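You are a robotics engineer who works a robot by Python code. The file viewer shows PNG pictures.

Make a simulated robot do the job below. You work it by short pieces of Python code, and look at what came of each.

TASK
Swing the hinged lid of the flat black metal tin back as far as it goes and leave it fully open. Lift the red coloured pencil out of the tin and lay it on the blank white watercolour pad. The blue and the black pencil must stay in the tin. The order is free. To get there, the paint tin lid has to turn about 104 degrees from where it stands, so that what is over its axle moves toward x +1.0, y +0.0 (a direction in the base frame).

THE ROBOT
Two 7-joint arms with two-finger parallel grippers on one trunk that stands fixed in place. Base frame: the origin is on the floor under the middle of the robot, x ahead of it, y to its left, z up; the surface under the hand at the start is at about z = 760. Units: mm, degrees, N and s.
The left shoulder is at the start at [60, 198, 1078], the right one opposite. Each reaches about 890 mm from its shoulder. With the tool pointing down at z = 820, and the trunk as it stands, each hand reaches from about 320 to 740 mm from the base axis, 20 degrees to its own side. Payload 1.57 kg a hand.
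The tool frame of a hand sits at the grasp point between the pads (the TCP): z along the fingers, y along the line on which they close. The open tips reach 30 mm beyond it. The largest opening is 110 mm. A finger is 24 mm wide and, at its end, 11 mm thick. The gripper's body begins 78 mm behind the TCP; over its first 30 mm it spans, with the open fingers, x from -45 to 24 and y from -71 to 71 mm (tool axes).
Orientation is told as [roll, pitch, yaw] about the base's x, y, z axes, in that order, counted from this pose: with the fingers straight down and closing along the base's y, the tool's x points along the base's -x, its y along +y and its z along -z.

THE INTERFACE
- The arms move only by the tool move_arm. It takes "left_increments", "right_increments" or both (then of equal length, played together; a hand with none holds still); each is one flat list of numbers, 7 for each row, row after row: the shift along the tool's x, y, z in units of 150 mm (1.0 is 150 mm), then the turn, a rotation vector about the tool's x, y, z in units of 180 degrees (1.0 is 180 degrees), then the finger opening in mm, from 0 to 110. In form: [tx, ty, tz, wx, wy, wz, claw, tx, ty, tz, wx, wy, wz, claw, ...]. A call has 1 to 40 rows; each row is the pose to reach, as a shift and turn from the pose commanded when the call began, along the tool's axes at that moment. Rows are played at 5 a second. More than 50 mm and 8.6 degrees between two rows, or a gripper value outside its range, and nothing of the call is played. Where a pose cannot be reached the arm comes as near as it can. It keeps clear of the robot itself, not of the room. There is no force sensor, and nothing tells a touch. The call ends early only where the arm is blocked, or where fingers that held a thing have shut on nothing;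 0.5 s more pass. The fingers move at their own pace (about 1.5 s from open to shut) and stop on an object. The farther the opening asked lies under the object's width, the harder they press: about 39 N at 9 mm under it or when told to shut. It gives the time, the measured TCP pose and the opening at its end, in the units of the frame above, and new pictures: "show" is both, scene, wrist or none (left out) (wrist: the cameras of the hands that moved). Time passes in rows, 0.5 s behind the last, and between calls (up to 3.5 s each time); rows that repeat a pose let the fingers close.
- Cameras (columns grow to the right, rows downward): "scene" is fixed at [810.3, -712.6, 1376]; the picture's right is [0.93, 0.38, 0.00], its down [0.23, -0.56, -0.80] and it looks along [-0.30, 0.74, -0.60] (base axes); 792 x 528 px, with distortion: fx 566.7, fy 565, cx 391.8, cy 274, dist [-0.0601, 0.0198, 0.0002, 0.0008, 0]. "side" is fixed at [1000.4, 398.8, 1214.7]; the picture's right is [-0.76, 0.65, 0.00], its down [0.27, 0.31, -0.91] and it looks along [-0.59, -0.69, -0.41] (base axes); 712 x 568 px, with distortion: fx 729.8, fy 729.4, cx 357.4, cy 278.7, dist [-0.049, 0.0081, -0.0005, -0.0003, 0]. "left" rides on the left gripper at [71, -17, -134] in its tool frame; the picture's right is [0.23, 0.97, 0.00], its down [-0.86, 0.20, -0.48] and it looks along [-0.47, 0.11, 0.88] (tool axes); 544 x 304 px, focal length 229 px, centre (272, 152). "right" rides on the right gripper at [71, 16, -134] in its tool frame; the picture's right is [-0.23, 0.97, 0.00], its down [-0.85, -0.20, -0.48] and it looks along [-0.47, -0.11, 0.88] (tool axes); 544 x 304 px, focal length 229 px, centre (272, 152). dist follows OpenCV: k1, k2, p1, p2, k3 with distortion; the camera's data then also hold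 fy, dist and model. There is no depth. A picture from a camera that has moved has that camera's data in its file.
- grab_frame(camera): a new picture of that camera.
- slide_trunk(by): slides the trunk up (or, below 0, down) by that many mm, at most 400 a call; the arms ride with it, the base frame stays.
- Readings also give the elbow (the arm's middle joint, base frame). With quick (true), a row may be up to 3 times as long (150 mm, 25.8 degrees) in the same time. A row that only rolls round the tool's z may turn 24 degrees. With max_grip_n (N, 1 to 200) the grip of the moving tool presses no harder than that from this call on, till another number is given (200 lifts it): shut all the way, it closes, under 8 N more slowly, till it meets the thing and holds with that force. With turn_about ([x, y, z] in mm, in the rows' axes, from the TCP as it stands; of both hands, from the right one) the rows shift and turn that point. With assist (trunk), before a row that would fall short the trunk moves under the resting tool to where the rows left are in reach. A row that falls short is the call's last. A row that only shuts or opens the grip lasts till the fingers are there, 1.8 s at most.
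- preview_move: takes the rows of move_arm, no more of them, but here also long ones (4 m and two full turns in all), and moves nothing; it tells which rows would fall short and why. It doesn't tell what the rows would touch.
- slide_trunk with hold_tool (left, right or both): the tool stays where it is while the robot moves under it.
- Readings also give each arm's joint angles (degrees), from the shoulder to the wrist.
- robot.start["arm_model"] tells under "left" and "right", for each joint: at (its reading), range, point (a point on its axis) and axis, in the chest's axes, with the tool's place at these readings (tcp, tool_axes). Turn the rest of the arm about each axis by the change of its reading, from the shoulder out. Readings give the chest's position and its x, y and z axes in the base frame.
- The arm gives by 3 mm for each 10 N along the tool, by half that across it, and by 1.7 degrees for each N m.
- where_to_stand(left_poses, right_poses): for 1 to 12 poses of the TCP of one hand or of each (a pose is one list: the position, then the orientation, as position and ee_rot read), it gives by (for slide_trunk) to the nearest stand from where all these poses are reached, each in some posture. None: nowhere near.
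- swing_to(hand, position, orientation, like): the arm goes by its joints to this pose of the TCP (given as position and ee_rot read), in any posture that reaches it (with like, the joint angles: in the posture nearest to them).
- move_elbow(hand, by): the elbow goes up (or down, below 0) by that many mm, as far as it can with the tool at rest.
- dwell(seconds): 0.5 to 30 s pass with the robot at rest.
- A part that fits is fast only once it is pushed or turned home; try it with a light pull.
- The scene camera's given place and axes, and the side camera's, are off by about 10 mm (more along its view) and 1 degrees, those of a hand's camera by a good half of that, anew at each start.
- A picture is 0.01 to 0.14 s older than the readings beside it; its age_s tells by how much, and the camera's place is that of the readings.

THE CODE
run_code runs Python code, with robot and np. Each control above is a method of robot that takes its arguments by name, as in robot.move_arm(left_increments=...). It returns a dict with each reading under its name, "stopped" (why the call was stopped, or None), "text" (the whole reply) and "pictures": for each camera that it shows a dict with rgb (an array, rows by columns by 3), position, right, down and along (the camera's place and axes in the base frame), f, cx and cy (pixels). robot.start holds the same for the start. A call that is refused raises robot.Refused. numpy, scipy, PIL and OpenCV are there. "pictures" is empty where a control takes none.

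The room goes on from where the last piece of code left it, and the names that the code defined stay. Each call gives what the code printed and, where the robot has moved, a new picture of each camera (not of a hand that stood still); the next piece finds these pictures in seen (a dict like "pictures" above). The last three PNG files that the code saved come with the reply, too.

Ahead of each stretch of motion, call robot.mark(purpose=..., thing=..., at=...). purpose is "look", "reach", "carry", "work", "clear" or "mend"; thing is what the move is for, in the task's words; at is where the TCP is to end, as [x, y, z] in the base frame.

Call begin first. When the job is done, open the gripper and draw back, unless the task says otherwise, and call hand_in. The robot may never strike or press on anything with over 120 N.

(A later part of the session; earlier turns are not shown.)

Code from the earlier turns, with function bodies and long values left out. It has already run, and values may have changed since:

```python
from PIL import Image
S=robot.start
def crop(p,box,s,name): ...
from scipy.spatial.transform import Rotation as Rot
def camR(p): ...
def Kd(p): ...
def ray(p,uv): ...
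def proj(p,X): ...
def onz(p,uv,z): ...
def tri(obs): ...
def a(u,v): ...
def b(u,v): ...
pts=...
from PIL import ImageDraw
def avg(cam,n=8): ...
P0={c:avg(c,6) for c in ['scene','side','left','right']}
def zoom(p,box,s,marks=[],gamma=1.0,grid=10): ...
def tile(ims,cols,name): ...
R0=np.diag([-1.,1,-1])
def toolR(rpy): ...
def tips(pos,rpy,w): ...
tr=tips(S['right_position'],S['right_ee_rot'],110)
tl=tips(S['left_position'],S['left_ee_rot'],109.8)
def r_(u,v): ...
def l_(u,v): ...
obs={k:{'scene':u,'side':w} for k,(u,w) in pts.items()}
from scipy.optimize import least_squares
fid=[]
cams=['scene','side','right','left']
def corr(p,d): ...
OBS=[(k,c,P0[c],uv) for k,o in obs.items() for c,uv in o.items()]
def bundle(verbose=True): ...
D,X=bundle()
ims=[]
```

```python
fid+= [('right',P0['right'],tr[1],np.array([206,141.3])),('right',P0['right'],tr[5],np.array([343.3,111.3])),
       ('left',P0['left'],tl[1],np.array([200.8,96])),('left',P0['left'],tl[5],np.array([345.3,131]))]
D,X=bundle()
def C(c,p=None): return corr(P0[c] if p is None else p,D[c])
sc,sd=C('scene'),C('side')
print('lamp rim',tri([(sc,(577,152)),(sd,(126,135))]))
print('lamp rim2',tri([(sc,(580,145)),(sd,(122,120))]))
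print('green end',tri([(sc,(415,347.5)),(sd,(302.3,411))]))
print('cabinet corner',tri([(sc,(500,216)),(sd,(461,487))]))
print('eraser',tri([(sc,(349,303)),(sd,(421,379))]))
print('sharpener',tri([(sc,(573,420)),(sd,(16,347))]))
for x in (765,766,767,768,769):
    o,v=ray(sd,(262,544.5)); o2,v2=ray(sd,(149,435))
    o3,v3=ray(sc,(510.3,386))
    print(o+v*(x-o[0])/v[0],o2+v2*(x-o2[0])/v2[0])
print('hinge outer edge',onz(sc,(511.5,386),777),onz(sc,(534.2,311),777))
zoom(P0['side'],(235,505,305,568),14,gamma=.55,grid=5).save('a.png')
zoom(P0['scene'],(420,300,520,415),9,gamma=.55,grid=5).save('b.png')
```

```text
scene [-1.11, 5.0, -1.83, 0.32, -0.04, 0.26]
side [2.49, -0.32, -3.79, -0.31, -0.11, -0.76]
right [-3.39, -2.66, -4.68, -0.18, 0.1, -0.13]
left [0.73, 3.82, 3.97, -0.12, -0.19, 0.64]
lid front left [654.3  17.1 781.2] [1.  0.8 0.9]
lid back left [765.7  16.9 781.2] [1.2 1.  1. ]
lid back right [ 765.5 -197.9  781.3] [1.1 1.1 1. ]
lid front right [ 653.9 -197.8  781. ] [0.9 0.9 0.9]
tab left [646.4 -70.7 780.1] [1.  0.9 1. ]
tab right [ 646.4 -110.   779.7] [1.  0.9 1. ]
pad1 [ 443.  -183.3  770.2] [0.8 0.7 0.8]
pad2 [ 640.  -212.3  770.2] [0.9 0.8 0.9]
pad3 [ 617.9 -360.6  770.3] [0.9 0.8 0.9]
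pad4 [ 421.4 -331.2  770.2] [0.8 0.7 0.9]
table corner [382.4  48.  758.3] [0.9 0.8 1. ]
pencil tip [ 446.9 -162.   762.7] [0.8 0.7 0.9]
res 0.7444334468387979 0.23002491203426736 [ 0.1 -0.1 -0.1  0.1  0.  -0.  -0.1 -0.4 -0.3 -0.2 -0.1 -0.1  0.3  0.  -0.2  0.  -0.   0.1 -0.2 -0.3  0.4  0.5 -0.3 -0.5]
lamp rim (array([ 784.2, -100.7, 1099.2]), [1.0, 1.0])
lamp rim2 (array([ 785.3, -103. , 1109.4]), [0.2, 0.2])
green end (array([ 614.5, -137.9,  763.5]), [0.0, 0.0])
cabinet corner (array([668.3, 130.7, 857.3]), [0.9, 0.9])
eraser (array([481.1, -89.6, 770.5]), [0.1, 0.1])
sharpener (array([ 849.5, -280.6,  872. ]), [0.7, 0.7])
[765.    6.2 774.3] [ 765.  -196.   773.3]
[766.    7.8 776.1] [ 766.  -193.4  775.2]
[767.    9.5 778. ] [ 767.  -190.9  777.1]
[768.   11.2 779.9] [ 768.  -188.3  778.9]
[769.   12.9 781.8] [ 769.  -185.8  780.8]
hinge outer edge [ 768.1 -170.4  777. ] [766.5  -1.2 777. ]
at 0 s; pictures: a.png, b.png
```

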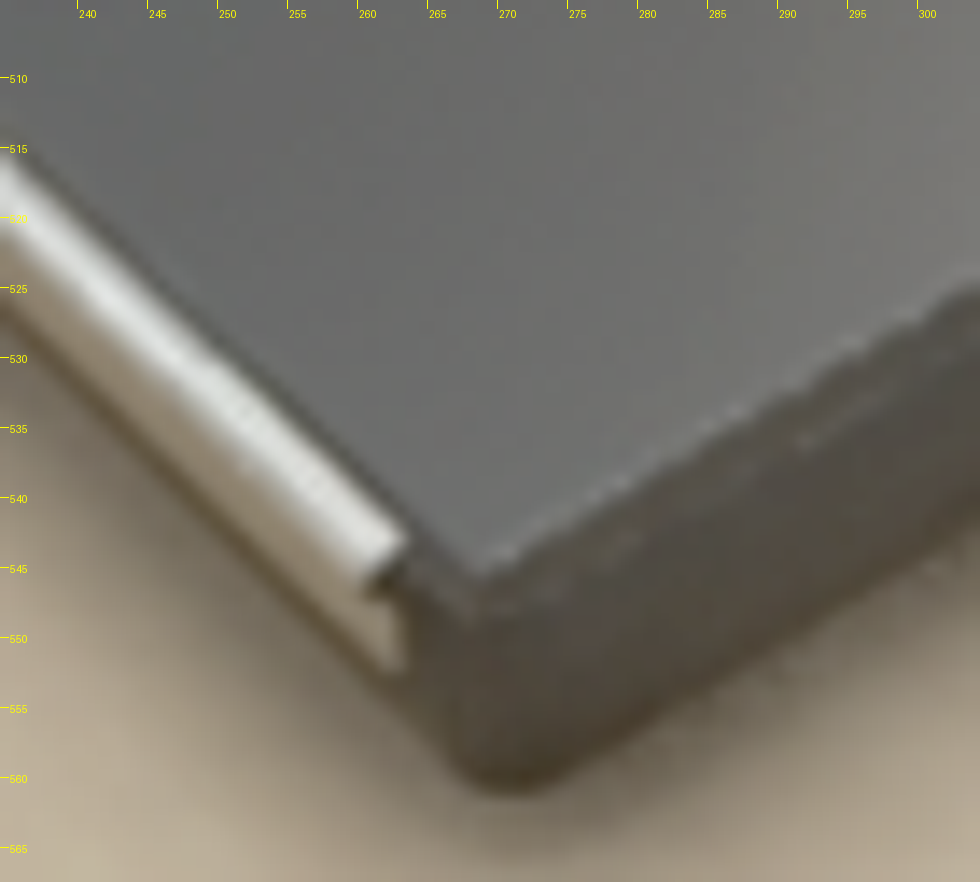

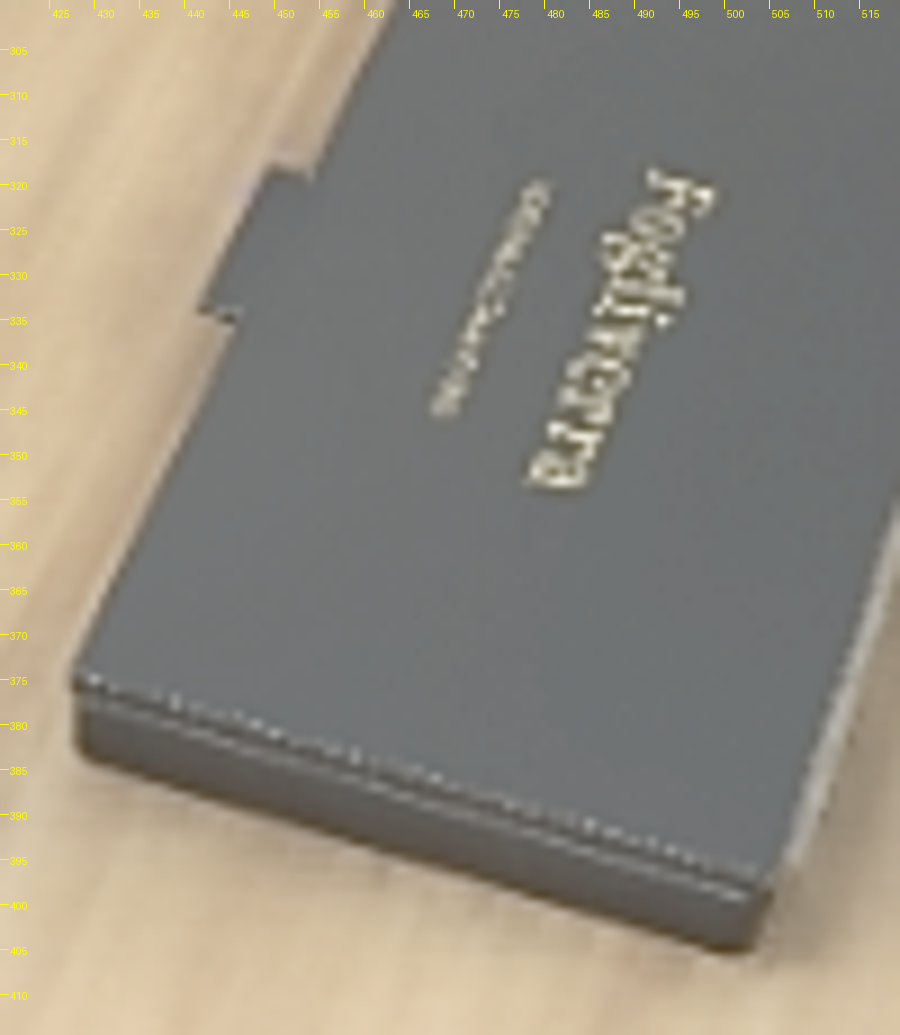

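```python
from scipy.spatial.transform import Slerp
cmd=[np.array(S['right_position'],float),toolR([0,0,0])]
def rows(poses,base=None):
    p0,Rr=base or cmd;out=[]
    for p,R,w in poses:
        out+=list(Rr.T@(p-p0)/150)+list(Rot.from_matrix(Rr.T@R).as_rotvec()/np.pi)+[float(w)]
    return [float(v) for v in out]
def steps(poses):
    pp=[(cmd[0],cmd[1],0)]+list(poses)
    return max(np.linalg.norm(a_[0]-b_[0]) for a_,b_ in zip(pp,pp[1:])),max(np.degrees(Rot.from_matrix(a_[1].T@b_[1]).magnitude()) for a_,b_ in zip(pp,pp[1:]))
def go(poses,**k):
    global last
    last=robot.move_arm(right_increments=rows(poses),**k)
    print(last['text']); print('aim',poses[-1][0],Rot.from_matrix(poses[-1][1]@R0.T).as_euler('xyz',degrees=True))
    if last['stopped'] is None: cmd[:]=[poses[-1][0].copy(),poses[-1][1].copy()]
    return last
def Rh(al,s=1):
    al=np.radians(al);z=np.array([np.cos(al),0,-np.sin(al)]);x=np.array([0,-s,0.]);return np.c_[x,np.cross(z,x),z]
def tcp_from_corner(c,al,w):
    al=np.radians(al);return np.array(c,float)-30*np.array([np.cos(al),0,-np.sin(al)])+w/2*np.array([np.sin(al),0,np.cos(al)])
def ease(t): return t*t*(3-2*t)
def bez(Ps,t):
    Ps=[np.array(p,float) for p in Ps]
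    while len(Ps)>1: Ps=[(1-t)*u+t*v for u,v in zip(Ps,Ps[1:])]
    return Ps[0]
def path(Ps,Ra,Rb,wa,wb,n,rend=1.0,rstart=0.):
    sl=Slerp([0,1],Rot.from_matrix([Ra,Rb]));o=[]
    for i in range(1,n+1):
        t=i/n;u=ease(np.clip((t-rstart)/(rend-rstart),0,1))
        o.append((bez(Ps,ease(t)),sl(u).as_matrix(),wa+(wb-wa)*min(1,t/.7)))
    return o
Hx,Hz,Ty=766.3,777.,-90.3
W=30;AL=38
def arcpt(th,r,off=0):
    t=np.radians(th);return np.array([Hx-r*np.cos(t)+off*np.sin(t),Ty,Hz+r*np.sin(t)+off*np.cos(t)])
pre=tcp_from_corner([634,Ty,778],AL,W)
for s in (1,-1):
    app=path([cmd[0],cmd[0]+[60,110,-40],pre+[-60,0,70],pre],cmd[1],Rh(AL,s),110,W,20,.95)
    arc=[(tcp_from_corner(arcpt(th,113),AL+th*.15,W),Rh(AL+th*.15,s),W) for th in np.linspace(-3,104,15)]
    print(s,steps(app),robot.preview_move(right_increments=rows(app+arc))['text'])
for x in (670,700,730):
  for al in (90,80,70):
    print(x,al,robot.where_to_stand(right_poses=[[x,-90,793]+list(Rot.from_matrix(Rh(al)@R0.T).as_euler('xyz',degrees=True))])['text'])
```

```text
1 (np.float64(32.73839613882759), np.float64(7.972584807224358)) every row is in reach
-1 (np.float64(32.73839613882759), np.float64(7.972584807224358)) every row is in reach
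670 90 by: None
670 80 by: 0.0
670 70 by: 0.0
700 90 by: None
700 80 by: 0.0
700 70 by: 0.0
730 90 by: None
730 80 by: None
730 70 by: 0.0
at 0 s; pictures: scene, side
```

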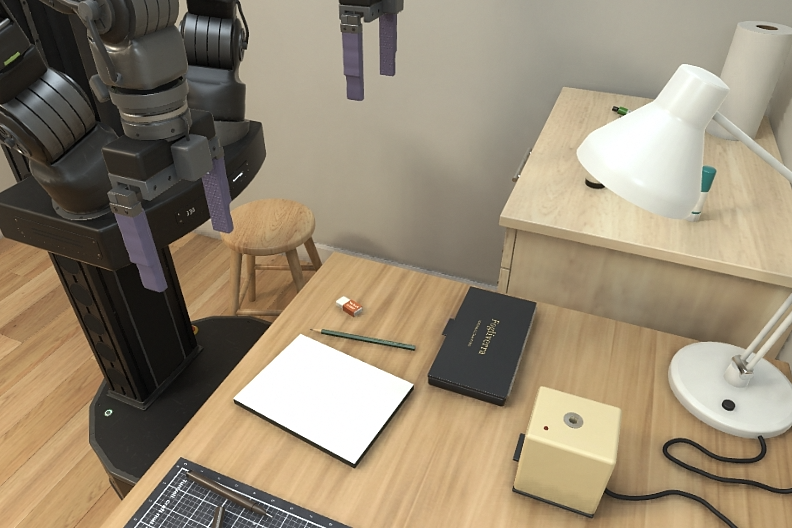

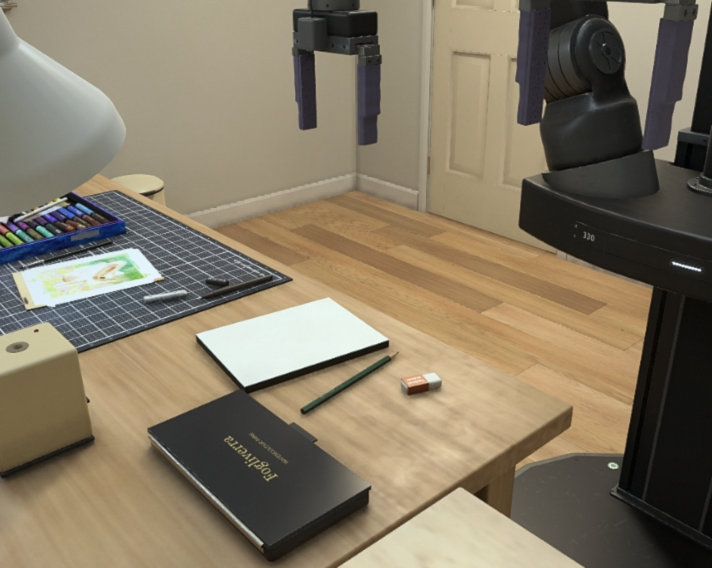

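```python
app=path([cmd[0],cmd[0]+[60,110,-40],pre+[-60,0,70],pre],cmd[1],Rh(AL),110,W,20,.95)
robot.mark(purpose='reach',thing='tab of the hinged lid of the black tin',at=tcp_from_corner([653,Ty,771.5],AL,W).round(1).tolist())
go(app);
```

```text
time: 5.0
left_position: [456.0, 72.2, 1106.6]
left_ee_rot: [0.0, 0.2, 0.0]
left_gripper_width: 109.8
left_joint angles: [-62.0, 20.0, -41.9, 92.7, -5.6, 79.6, 22.3]
left_elbow: [142.2, 199.8, 1377.3]
right_position: [619.3, -89.5, 810.0]
right_ee_rot: [-51.9, 0.0, 90.0]
right_gripper_width: 30.3
right_joint angles: [-5.5, 50.1, 4.5, 116.9, -149.4, 44.5, 53.4]
right_elbow: [319.3, -231.2, 1245.0]
right joints allow a turn about the tool's z of: [190.0, -270.0]
trunk travel left (down, up): [-526.0, 64.0]
chest position: [2.3, 0.3, 1077.3]
chest axes: [[1.0, 0.0, -0.0018], [0.0, 1.0, 0.0001], [0.0018, -0.0001, 1.0]]
aim [619.6 -90.3 808.3] [-52.   0.  90.]
at 5 s; pictures: scene, right, side
```

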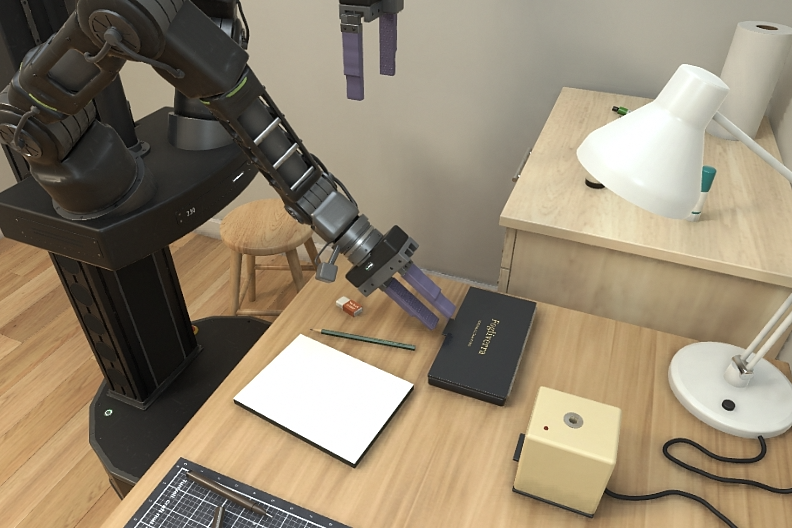

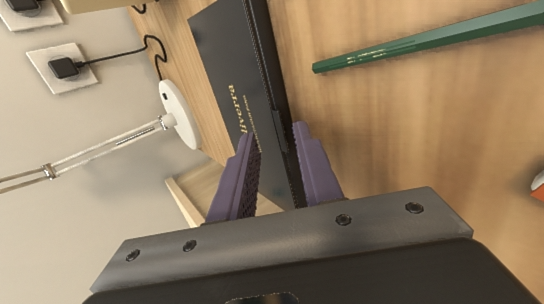

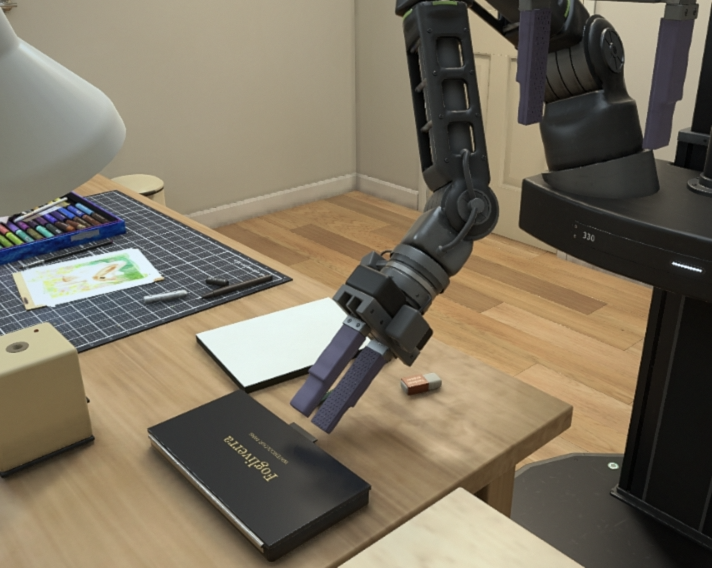

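```python
P1={c:avg(c,4) for c in ['scene','side','right']}
L1=last
t1=tips(last['right_position'],last['right_ee_rot'],last['right_gripper_width'])
ft=np.array([X[k] for k in X if k.startswith(('lid','tab'))]+[[614.5,-137.9,763.5]])
zoom(P1['right'],(225,50,335,180),9,np.r_[proj(C('right',P1['right']),t1),proj(C('right',P1['right']),ft)],gamma=.55).save('a.png')
zoom(P1['side'],(280,385,350,455),12,np.r_[proj(sd,t1),proj(sd,ft)],gamma=.6,grid=5).save('b.png')
zoom(P1['scene'],(405,285,475,355),12,np.r_[proj(sc,t1),proj(sc,ft)],gamma=.6,grid=5).save('c.png')
print(t1,proj(sd,t1),proj(sc,t1),P1['right']['position'])
```

```text
[[ 652.3  -77.5  803.4]
 [ 652.3 -101.5  803.4]
 [ 659.   -77.5  812.1]
 [ 659.  -101.5  812.1]
 [ 633.6  -77.5  779.6]
 [ 633.6 -101.5  779.6]
 [ 626.8  -77.5  770.9]
 [ 626.8 -101.5  770.9]] [[307.2 418.1]
 [292.5 407.6]
 [301.3 413.3]
 [286.6 402.9]
 [323.  430.6]
 [308.4 420.2]
 [328.5 434.9]
 [313.9 424.6]] [[452.7 309.6]
 [447.9 319.4]
 [457.4 306.5]
 [452.7 316.2]
 [440.2 318.1]
 [435.2 327.8]
 [435.8 321.1]
 [430.8 330.8]] [ 501.8 -160.1  879.4]
at 5 s; pictures: a.png, b.png, c.png
```

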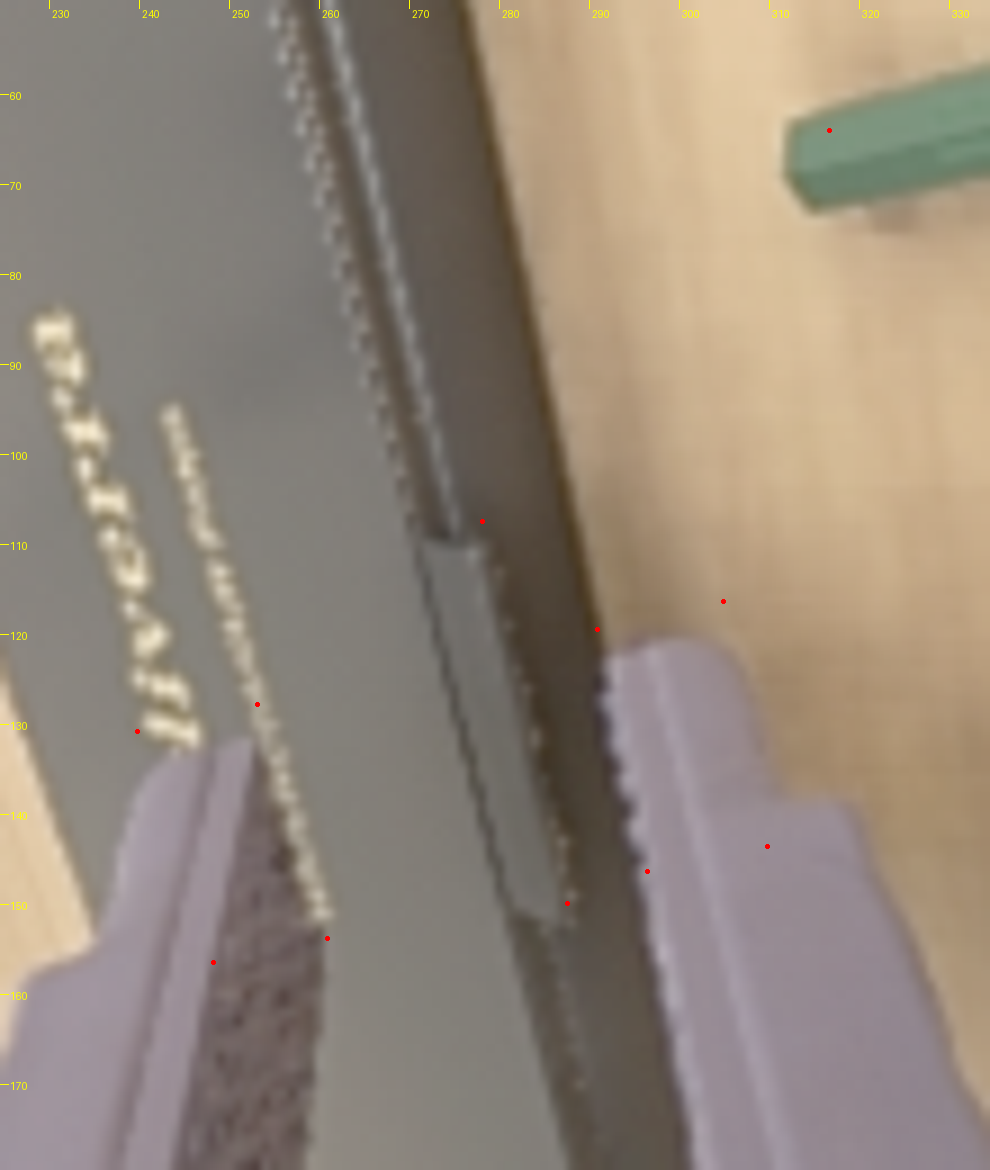

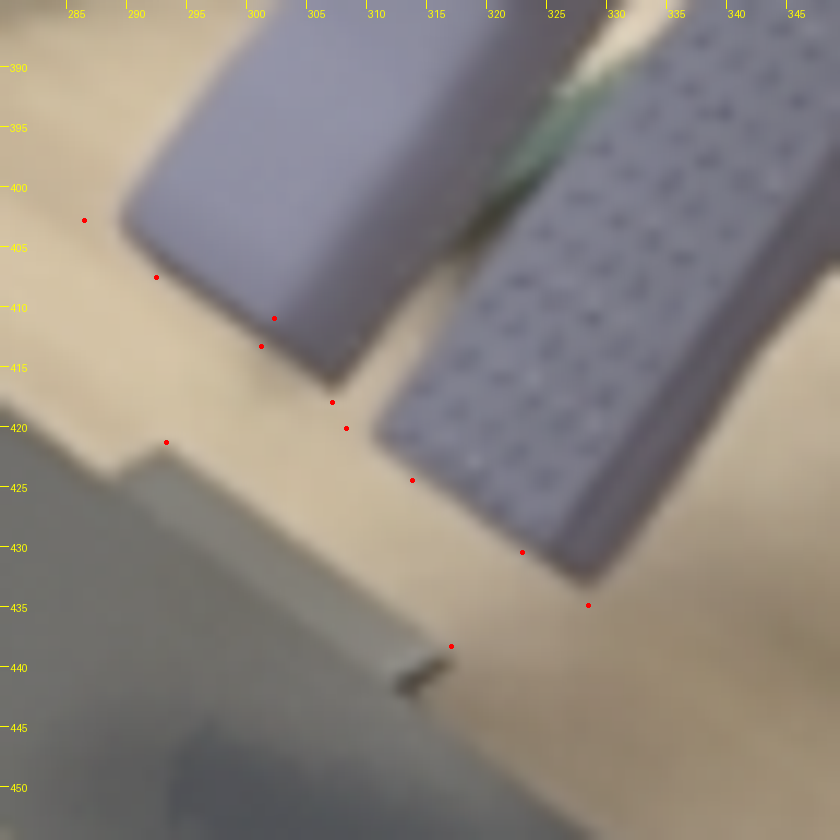

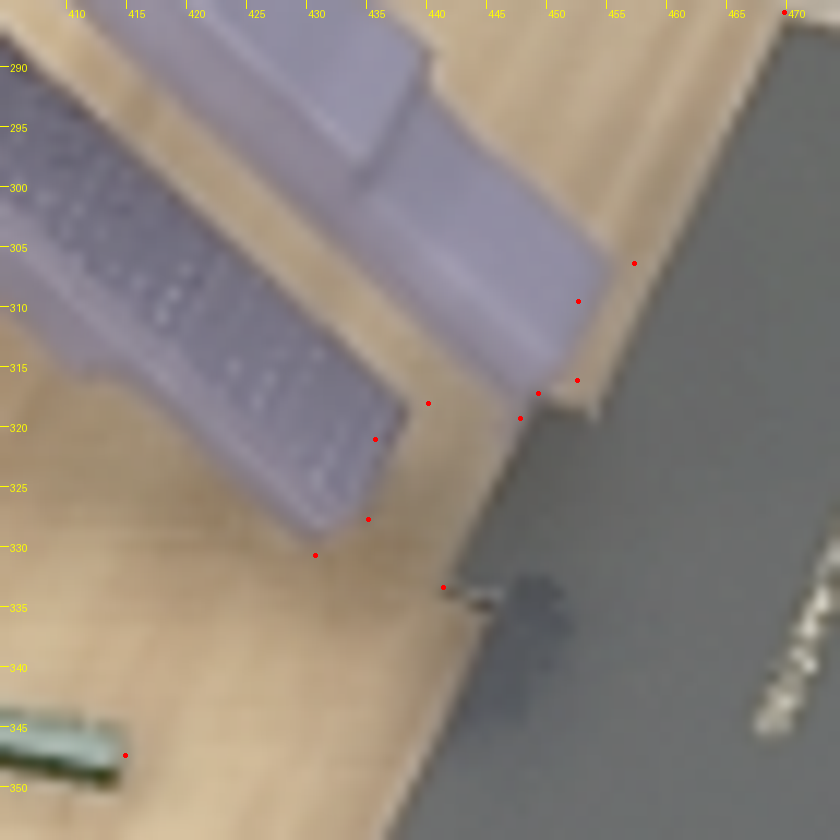

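```python
Hx=767.0
hook=[(tcp_from_corner([x,Ty,z],AL,W),Rh(AL),W) for x,z in [(638,774.5),(644,771.5),(650,770.5),(653.5,770.5)]]
go(hook)
def alf(th): return AL+max(0,th-10)*0.22
def rad(th): return 113.5-6.5*ease(np.clip((th-5)/20,0,1))
def arcpose(th): return (tcp_from_corner(arcpt(th,rad(th)),alf(th),W),Rh(alf(th)),W)
robot.mark(purpose='work',thing='hinged lid of the black tin',at=arcpose(104)[0].round(1).tolist())
go([arcpose(th) for th in (-1.5,1,4,8,13,19,25,30)]);
```

```text
time: 6.3
left_position: [456.0, 72.2, 1106.6]
left_ee_rot: [0.0, 0.2, 0.0]
left_gripper_width: 109.8
left_joint angles: [-62.0, 19.9, -41.9, 92.7, -5.6, 79.6, 22.4]
left_elbow: [141.7, 196.0, 1378.9]
right_position: [638.2, -88.4, 802.8]
right_ee_rot: [-51.9, 0.0, 90.0]
right_gripper_width: 30.3
right_joint angles: [-5.2, 52.6, 4.1, 112.1, -149.1, 42.4, 52.2]
right_elbow: [323.9, -228.1, 1234.5]
right joints allow a turn about the tool's z of: [190.0, -270.0]
trunk travel left (down, up): [-526.0, 64.0]
chest position: [2.4, 0.3, 1077.2]
chest axes: [[1.0, 0.0, -0.0018], [0.0, 1.0, 0.0001], [0.0018, -0.0001, 1.0]]
aim [639.1 -90.3 800.8] [-52.   0.  90.]
time: 8.3
left_position: [456.1, 72.3, 1106.5]
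left_ee_rot: [0.0, 0.2, 0.0]
left_gripper_width: 109.8
left_joint angles: [-62.0, 20.0, -41.9, 92.7, -5.6, 79.6, 22.4]
left_elbow: [145.1, 198.5, 1380.0]
right_position: [660.8, -89.1, 863.5]
right_ee_rot: [-47.5, 0.0, 90.2]
right_gripper_width: 30.3
right_joint angles: [-11.6, 44.2, 0.0, 108.1, -129.2, 28.7, 35.9]
right_elbow: [297.0, -222.5, 1274.4]
right joints allow a turn about the tool's z of: [200.0, -260.0]
trunk travel left (down, up): [-526.0, 64.0]
chest position: [2.4, 0.3, 1077.2]
chest axes: [[1.0, 0.0, -0.0018], [0.0, 1.0, 0.0], [0.0018, 0.0, 1.0]]
aim [662.3 -90.3 861.8] [-47.6   0.   90. ]
at 8 s; pictures: scene, right, side
```

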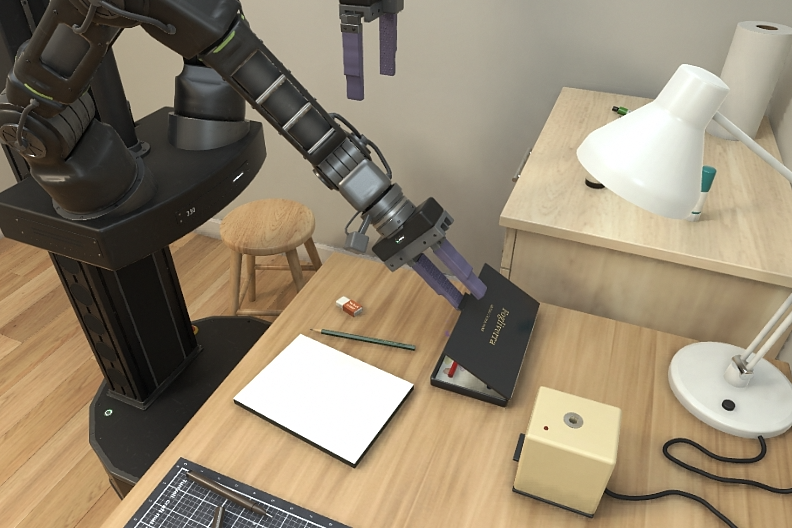

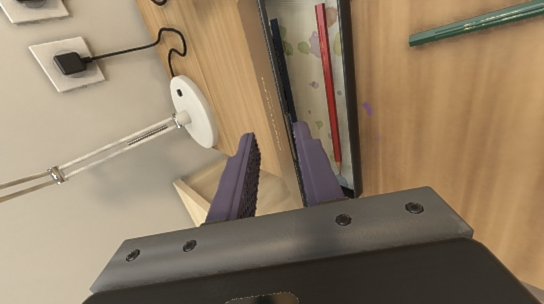

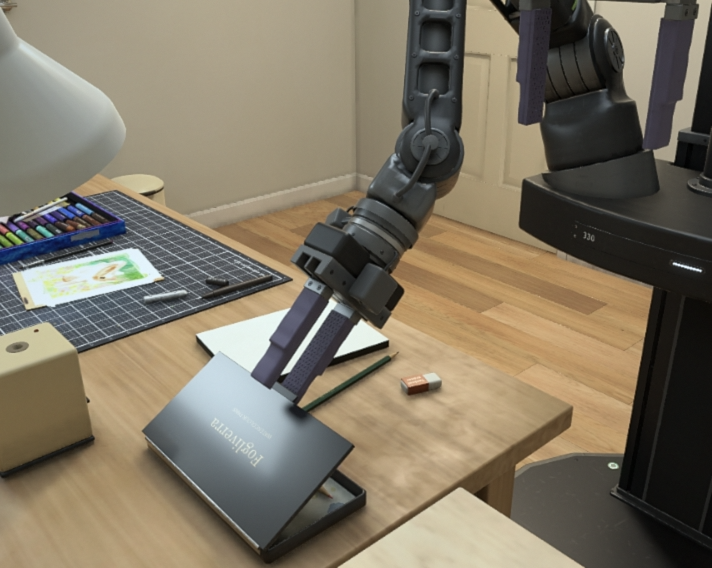

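```python
P2={c:avg(c,4) for c in ['scene','side','right']};L2=last
def lidpts(th,dx=0,dy=0):
    t=np.radians(th);o=[]
    for k in X:
        if k.startswith(('lid','tab')):
            r=766.3-X[k][0];off=X[k][2]-777
            o.append([766.3+dx-r*np.cos(t)+off*np.sin(t),X[k][1]+dy,777+r*np.sin(t)+off*np.cos(t)])
    return np.array(o)
tile([zoom(P0['scene'],(415,255,550,415),6,gamma=.6),zoom(P2['scene'],(415,255,550,415),6,proj(sc,lidpts(32)),gamma=.6)],2,'a.png')
tile([zoom(P0['side'],(135,345,380,568),4,gamma=.6),zoom(P2['side'],(135,345,380,568),4,proj(sd,lidpts(32)),gamma=.6)],2,'b.png')
zoom(P2['right'],(225,0,385,220),5,gamma=.55).save('c.png')
```

```text
at 8 s; pictures: a.png, b.png, c.png
```

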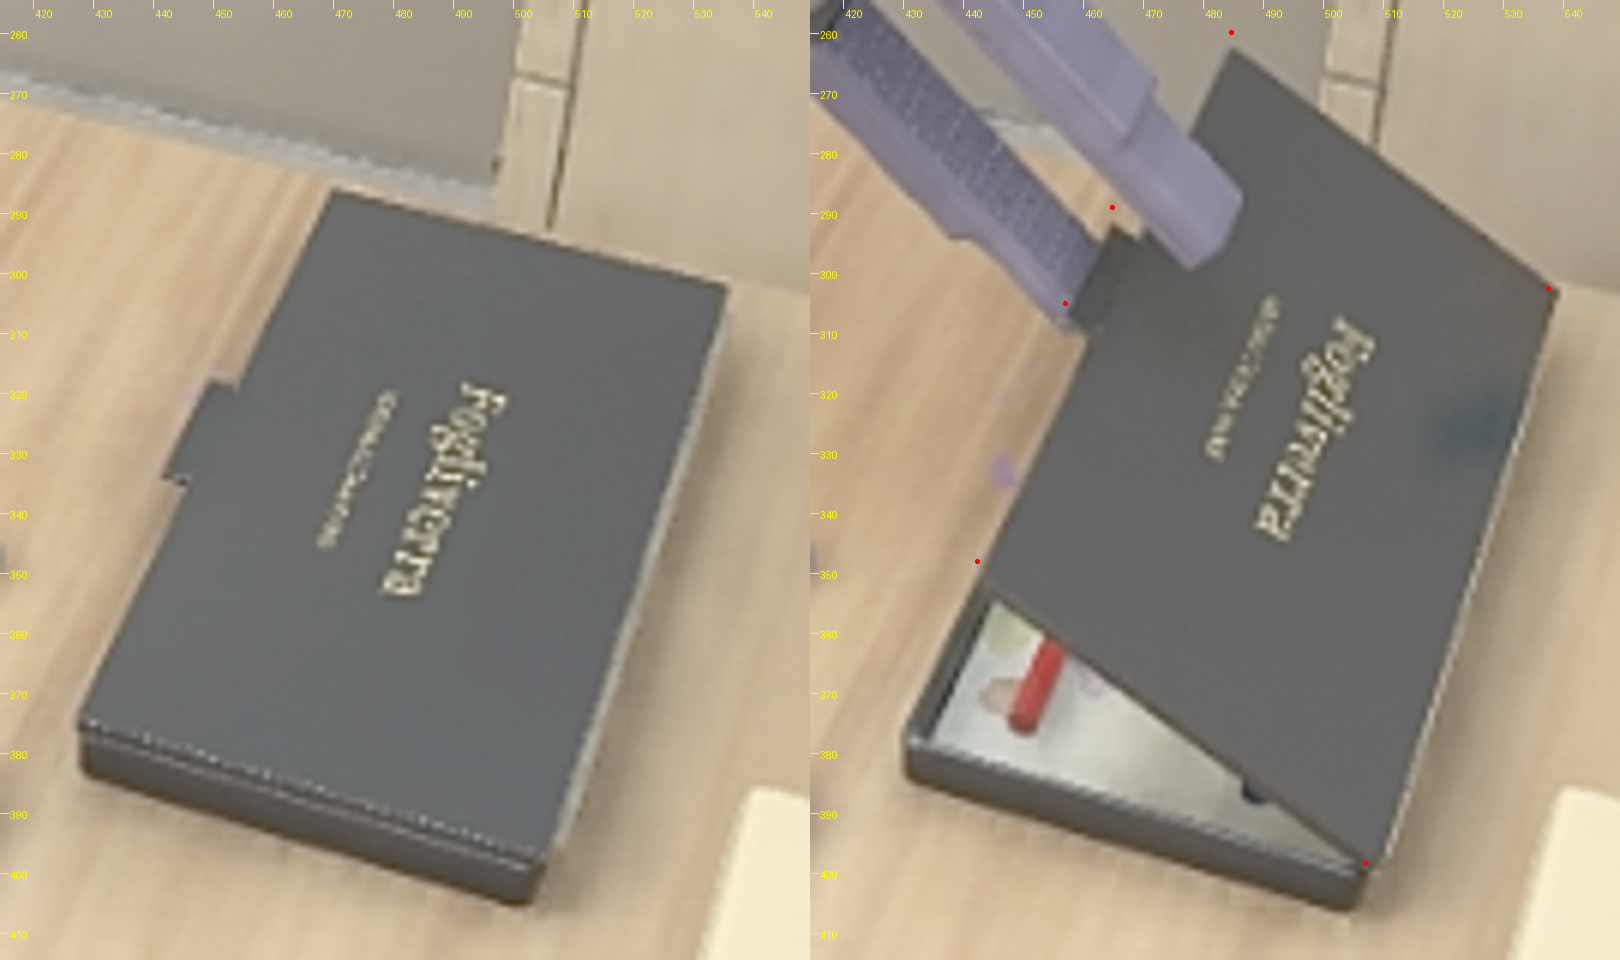

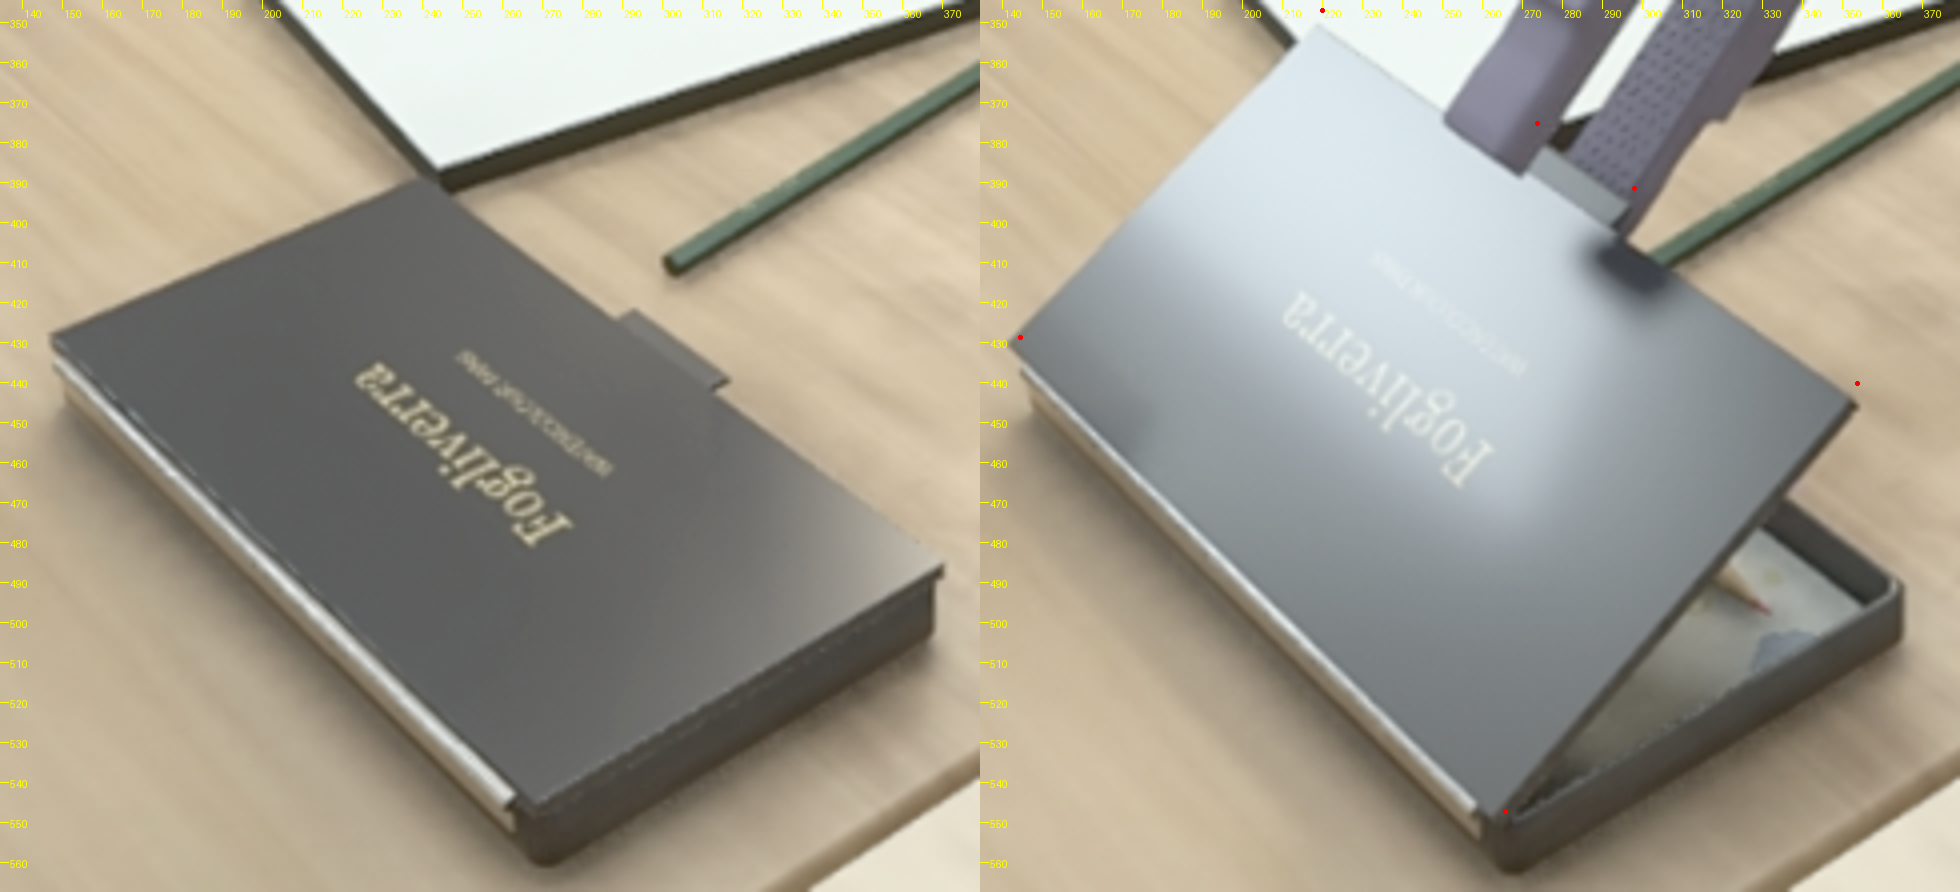

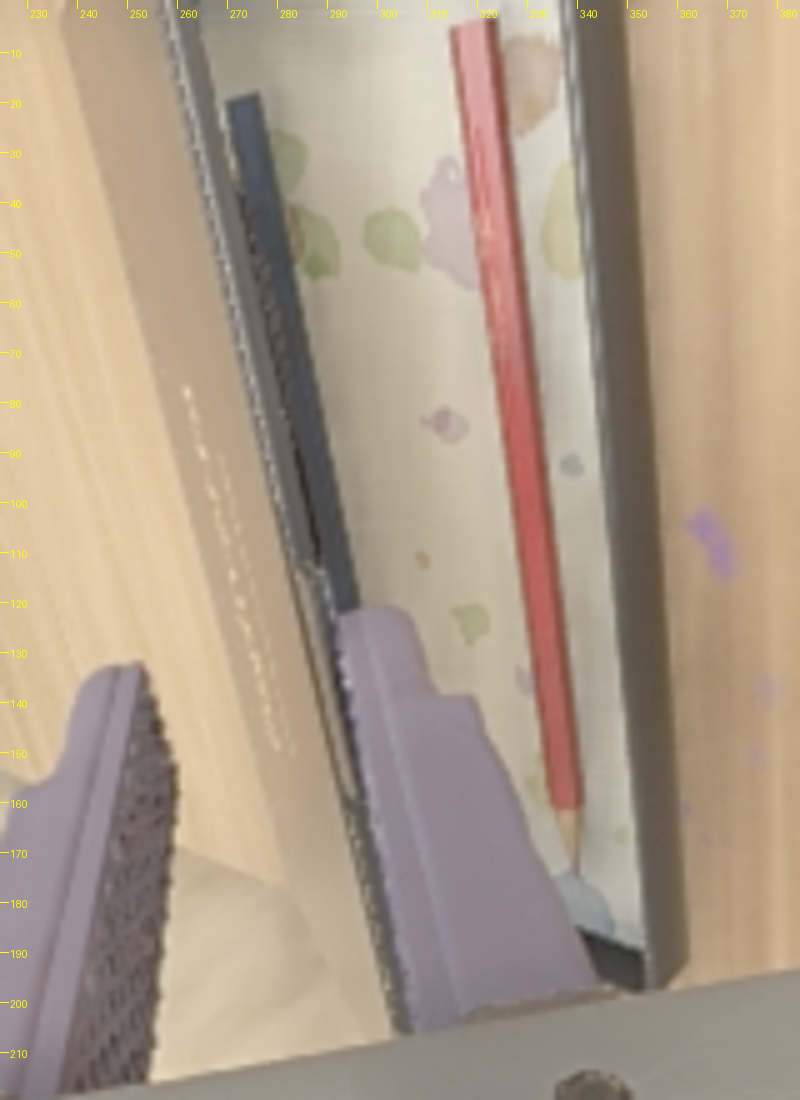

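```python
def a2(u,v): return (415+(u-810)/6-.5,255+v/6-.5)
def b2(u,v): return (135+(u-980)/4-.5,345+v/4-.5)
o_sc={0:a2(1233,46),1:a2(1560,292),2:a2(1378,868),3:a2(984,582),4:a2(1113,224),5:a2(1068,322)}
o_sd={0:b2(1856,400),1:b2(1490,818),2:b2(1007,344),3:b2(1318,24),4:b2(1630,206)}
def fitlid(o_sc,o_sd,th0):
    def f(x):
        Y=lidpts(*x);return np.concatenate([proj(sc,Y[k])[0]-v for k,v in o_sc.items()]+[proj(sd,Y[k])[0]-v for k,v in o_sd.items()])
    s=least_squares(f,[th0,3,0]);print(s.x,s.fun);return s.x
fitlid(o_sc,o_sd,30)
print(tips(last['right_position'],last['right_ee_rot'],30.3)[4:6],arcpt(30,rad(30)))
```

```text
[29.5  3.7 -0.5] [-0.   0.1  0.2  0.1  0.4  0.2 -0.6 -0.7  0.2 -0.1 -0.2 -0.3 -0.9  0.1  0.1  0.2 -0.1 -0.5  0.5  0.2  0.3 -0.2]
[[ 672.6  -77.1  832.1]
 [ 672.7 -101.1  832.1]] [674.3 -90.3 830.5]
at 8 s; pictures: none, as the robot has not moved
```

```python
Hx,Hz=773.0,775.0
def rad(th): return 113.2
ths=[34,41,49,57,65,73,80,86,91,95,98,100.5,102]
pl=[arcpose(th) for th in ths]
print(steps(pl),robot.preview_move(right_increments=rows(pl))['text'])
robot.mark(purpose='work',thing='hinged lid of the black tin',at=arcpose(104)[0].round(1).tolist())
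go(pl);
```

```text
(np.float64(16.812391639726552), np.float64(1.7600000000000071)) every row is in reach
time: 11.3
left_position: [456.1, 72.3, 1106.6]
left_ee_rot: [0.0, 0.2, 0.0]
left_gripper_width: 109.8
left_joint angles: [-62.0, 19.8, -41.9, 92.7, -5.7, 79.6, 22.4]
left_elbow: [143.2, 198.2, 1375.3]
right_position: [791.2, -89.9, 920.8]
right_ee_rot: [-31.8, -0.1, 90.0]
right_gripper_width: 30.3
right_joint angles: [-4.3, 63.8, 16.0, 49.8, -52.3, 46.6, -57.7]
right_elbow: [350.2, -203.9, 1187.9]
right joints allow a turn about the tool's z of: [250.0, -120.0]
trunk travel left (down, up): [-526.0, 64.0]
chest position: [2.8, 0.3, 1077.2]
chest axes: [[1.0, 0.0, -0.0022], [0.0, 1.0, 0.0001], [0.0022, -0.0001, 1.0]]
aim [793.5 -90.3 919.1] [-31.8   0.   90. ]
at 11 s; pictures: scene, right, side
```

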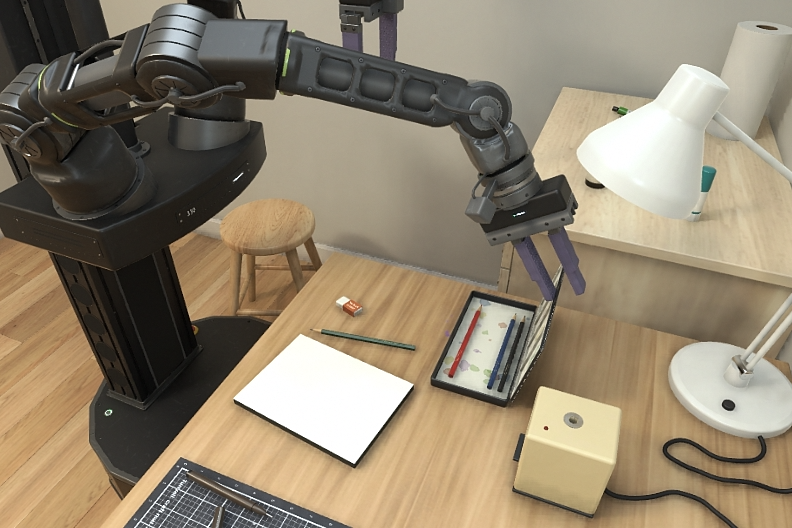

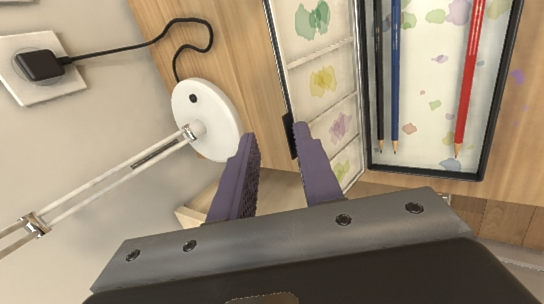

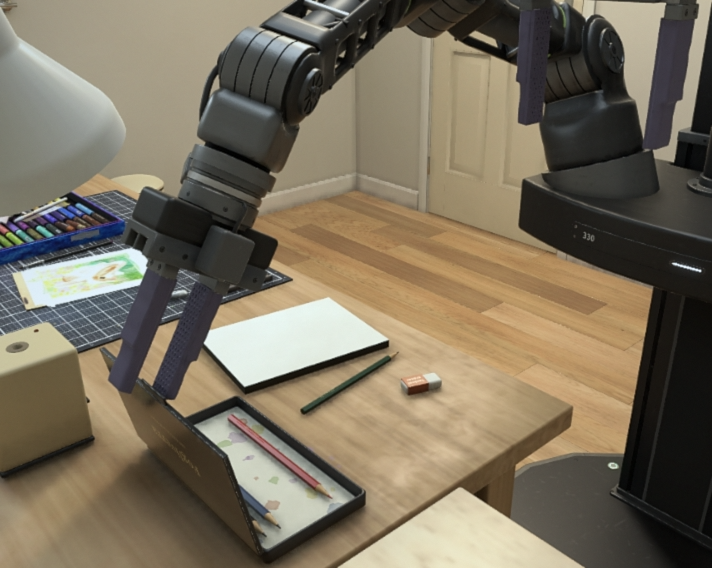

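```python
P3={c:avg(c,5) for c in ['scene','side','right']};L3=last
Y=lidpts(102,3.7,-.5)
zoom(P3['scene'],(420,250,590,415),7,proj(sc,Y),gamma=.6).save('a.png')
zoom(P3['side'],(90,335,380,568),5,proj(sd,Y),gamma=.6).save('b.png')
zoom(P3['right'],(240,0,544,220),5,proj(C('right',P3['right']),Y),gamma=.6).save('c.png')
print(proj(sc,Y),proj(sd,Y))
```

```text
[[568.5 254.1]
 [541.  305.7]
 [511.4 402.1]
 [542.2 349. ]
 [560.6 283.9]
 [555.6 300.9]
 [641.   69.2]] [[222.6 457.8]
 [259.6 554.8]
 [138.9 434.7]
 [100.  347.7]
 [162.9 398.2]
 [141.2 378.4]
 [151.   85.2]]
at 11 s; pictures: a.png, b.png, c.png
```

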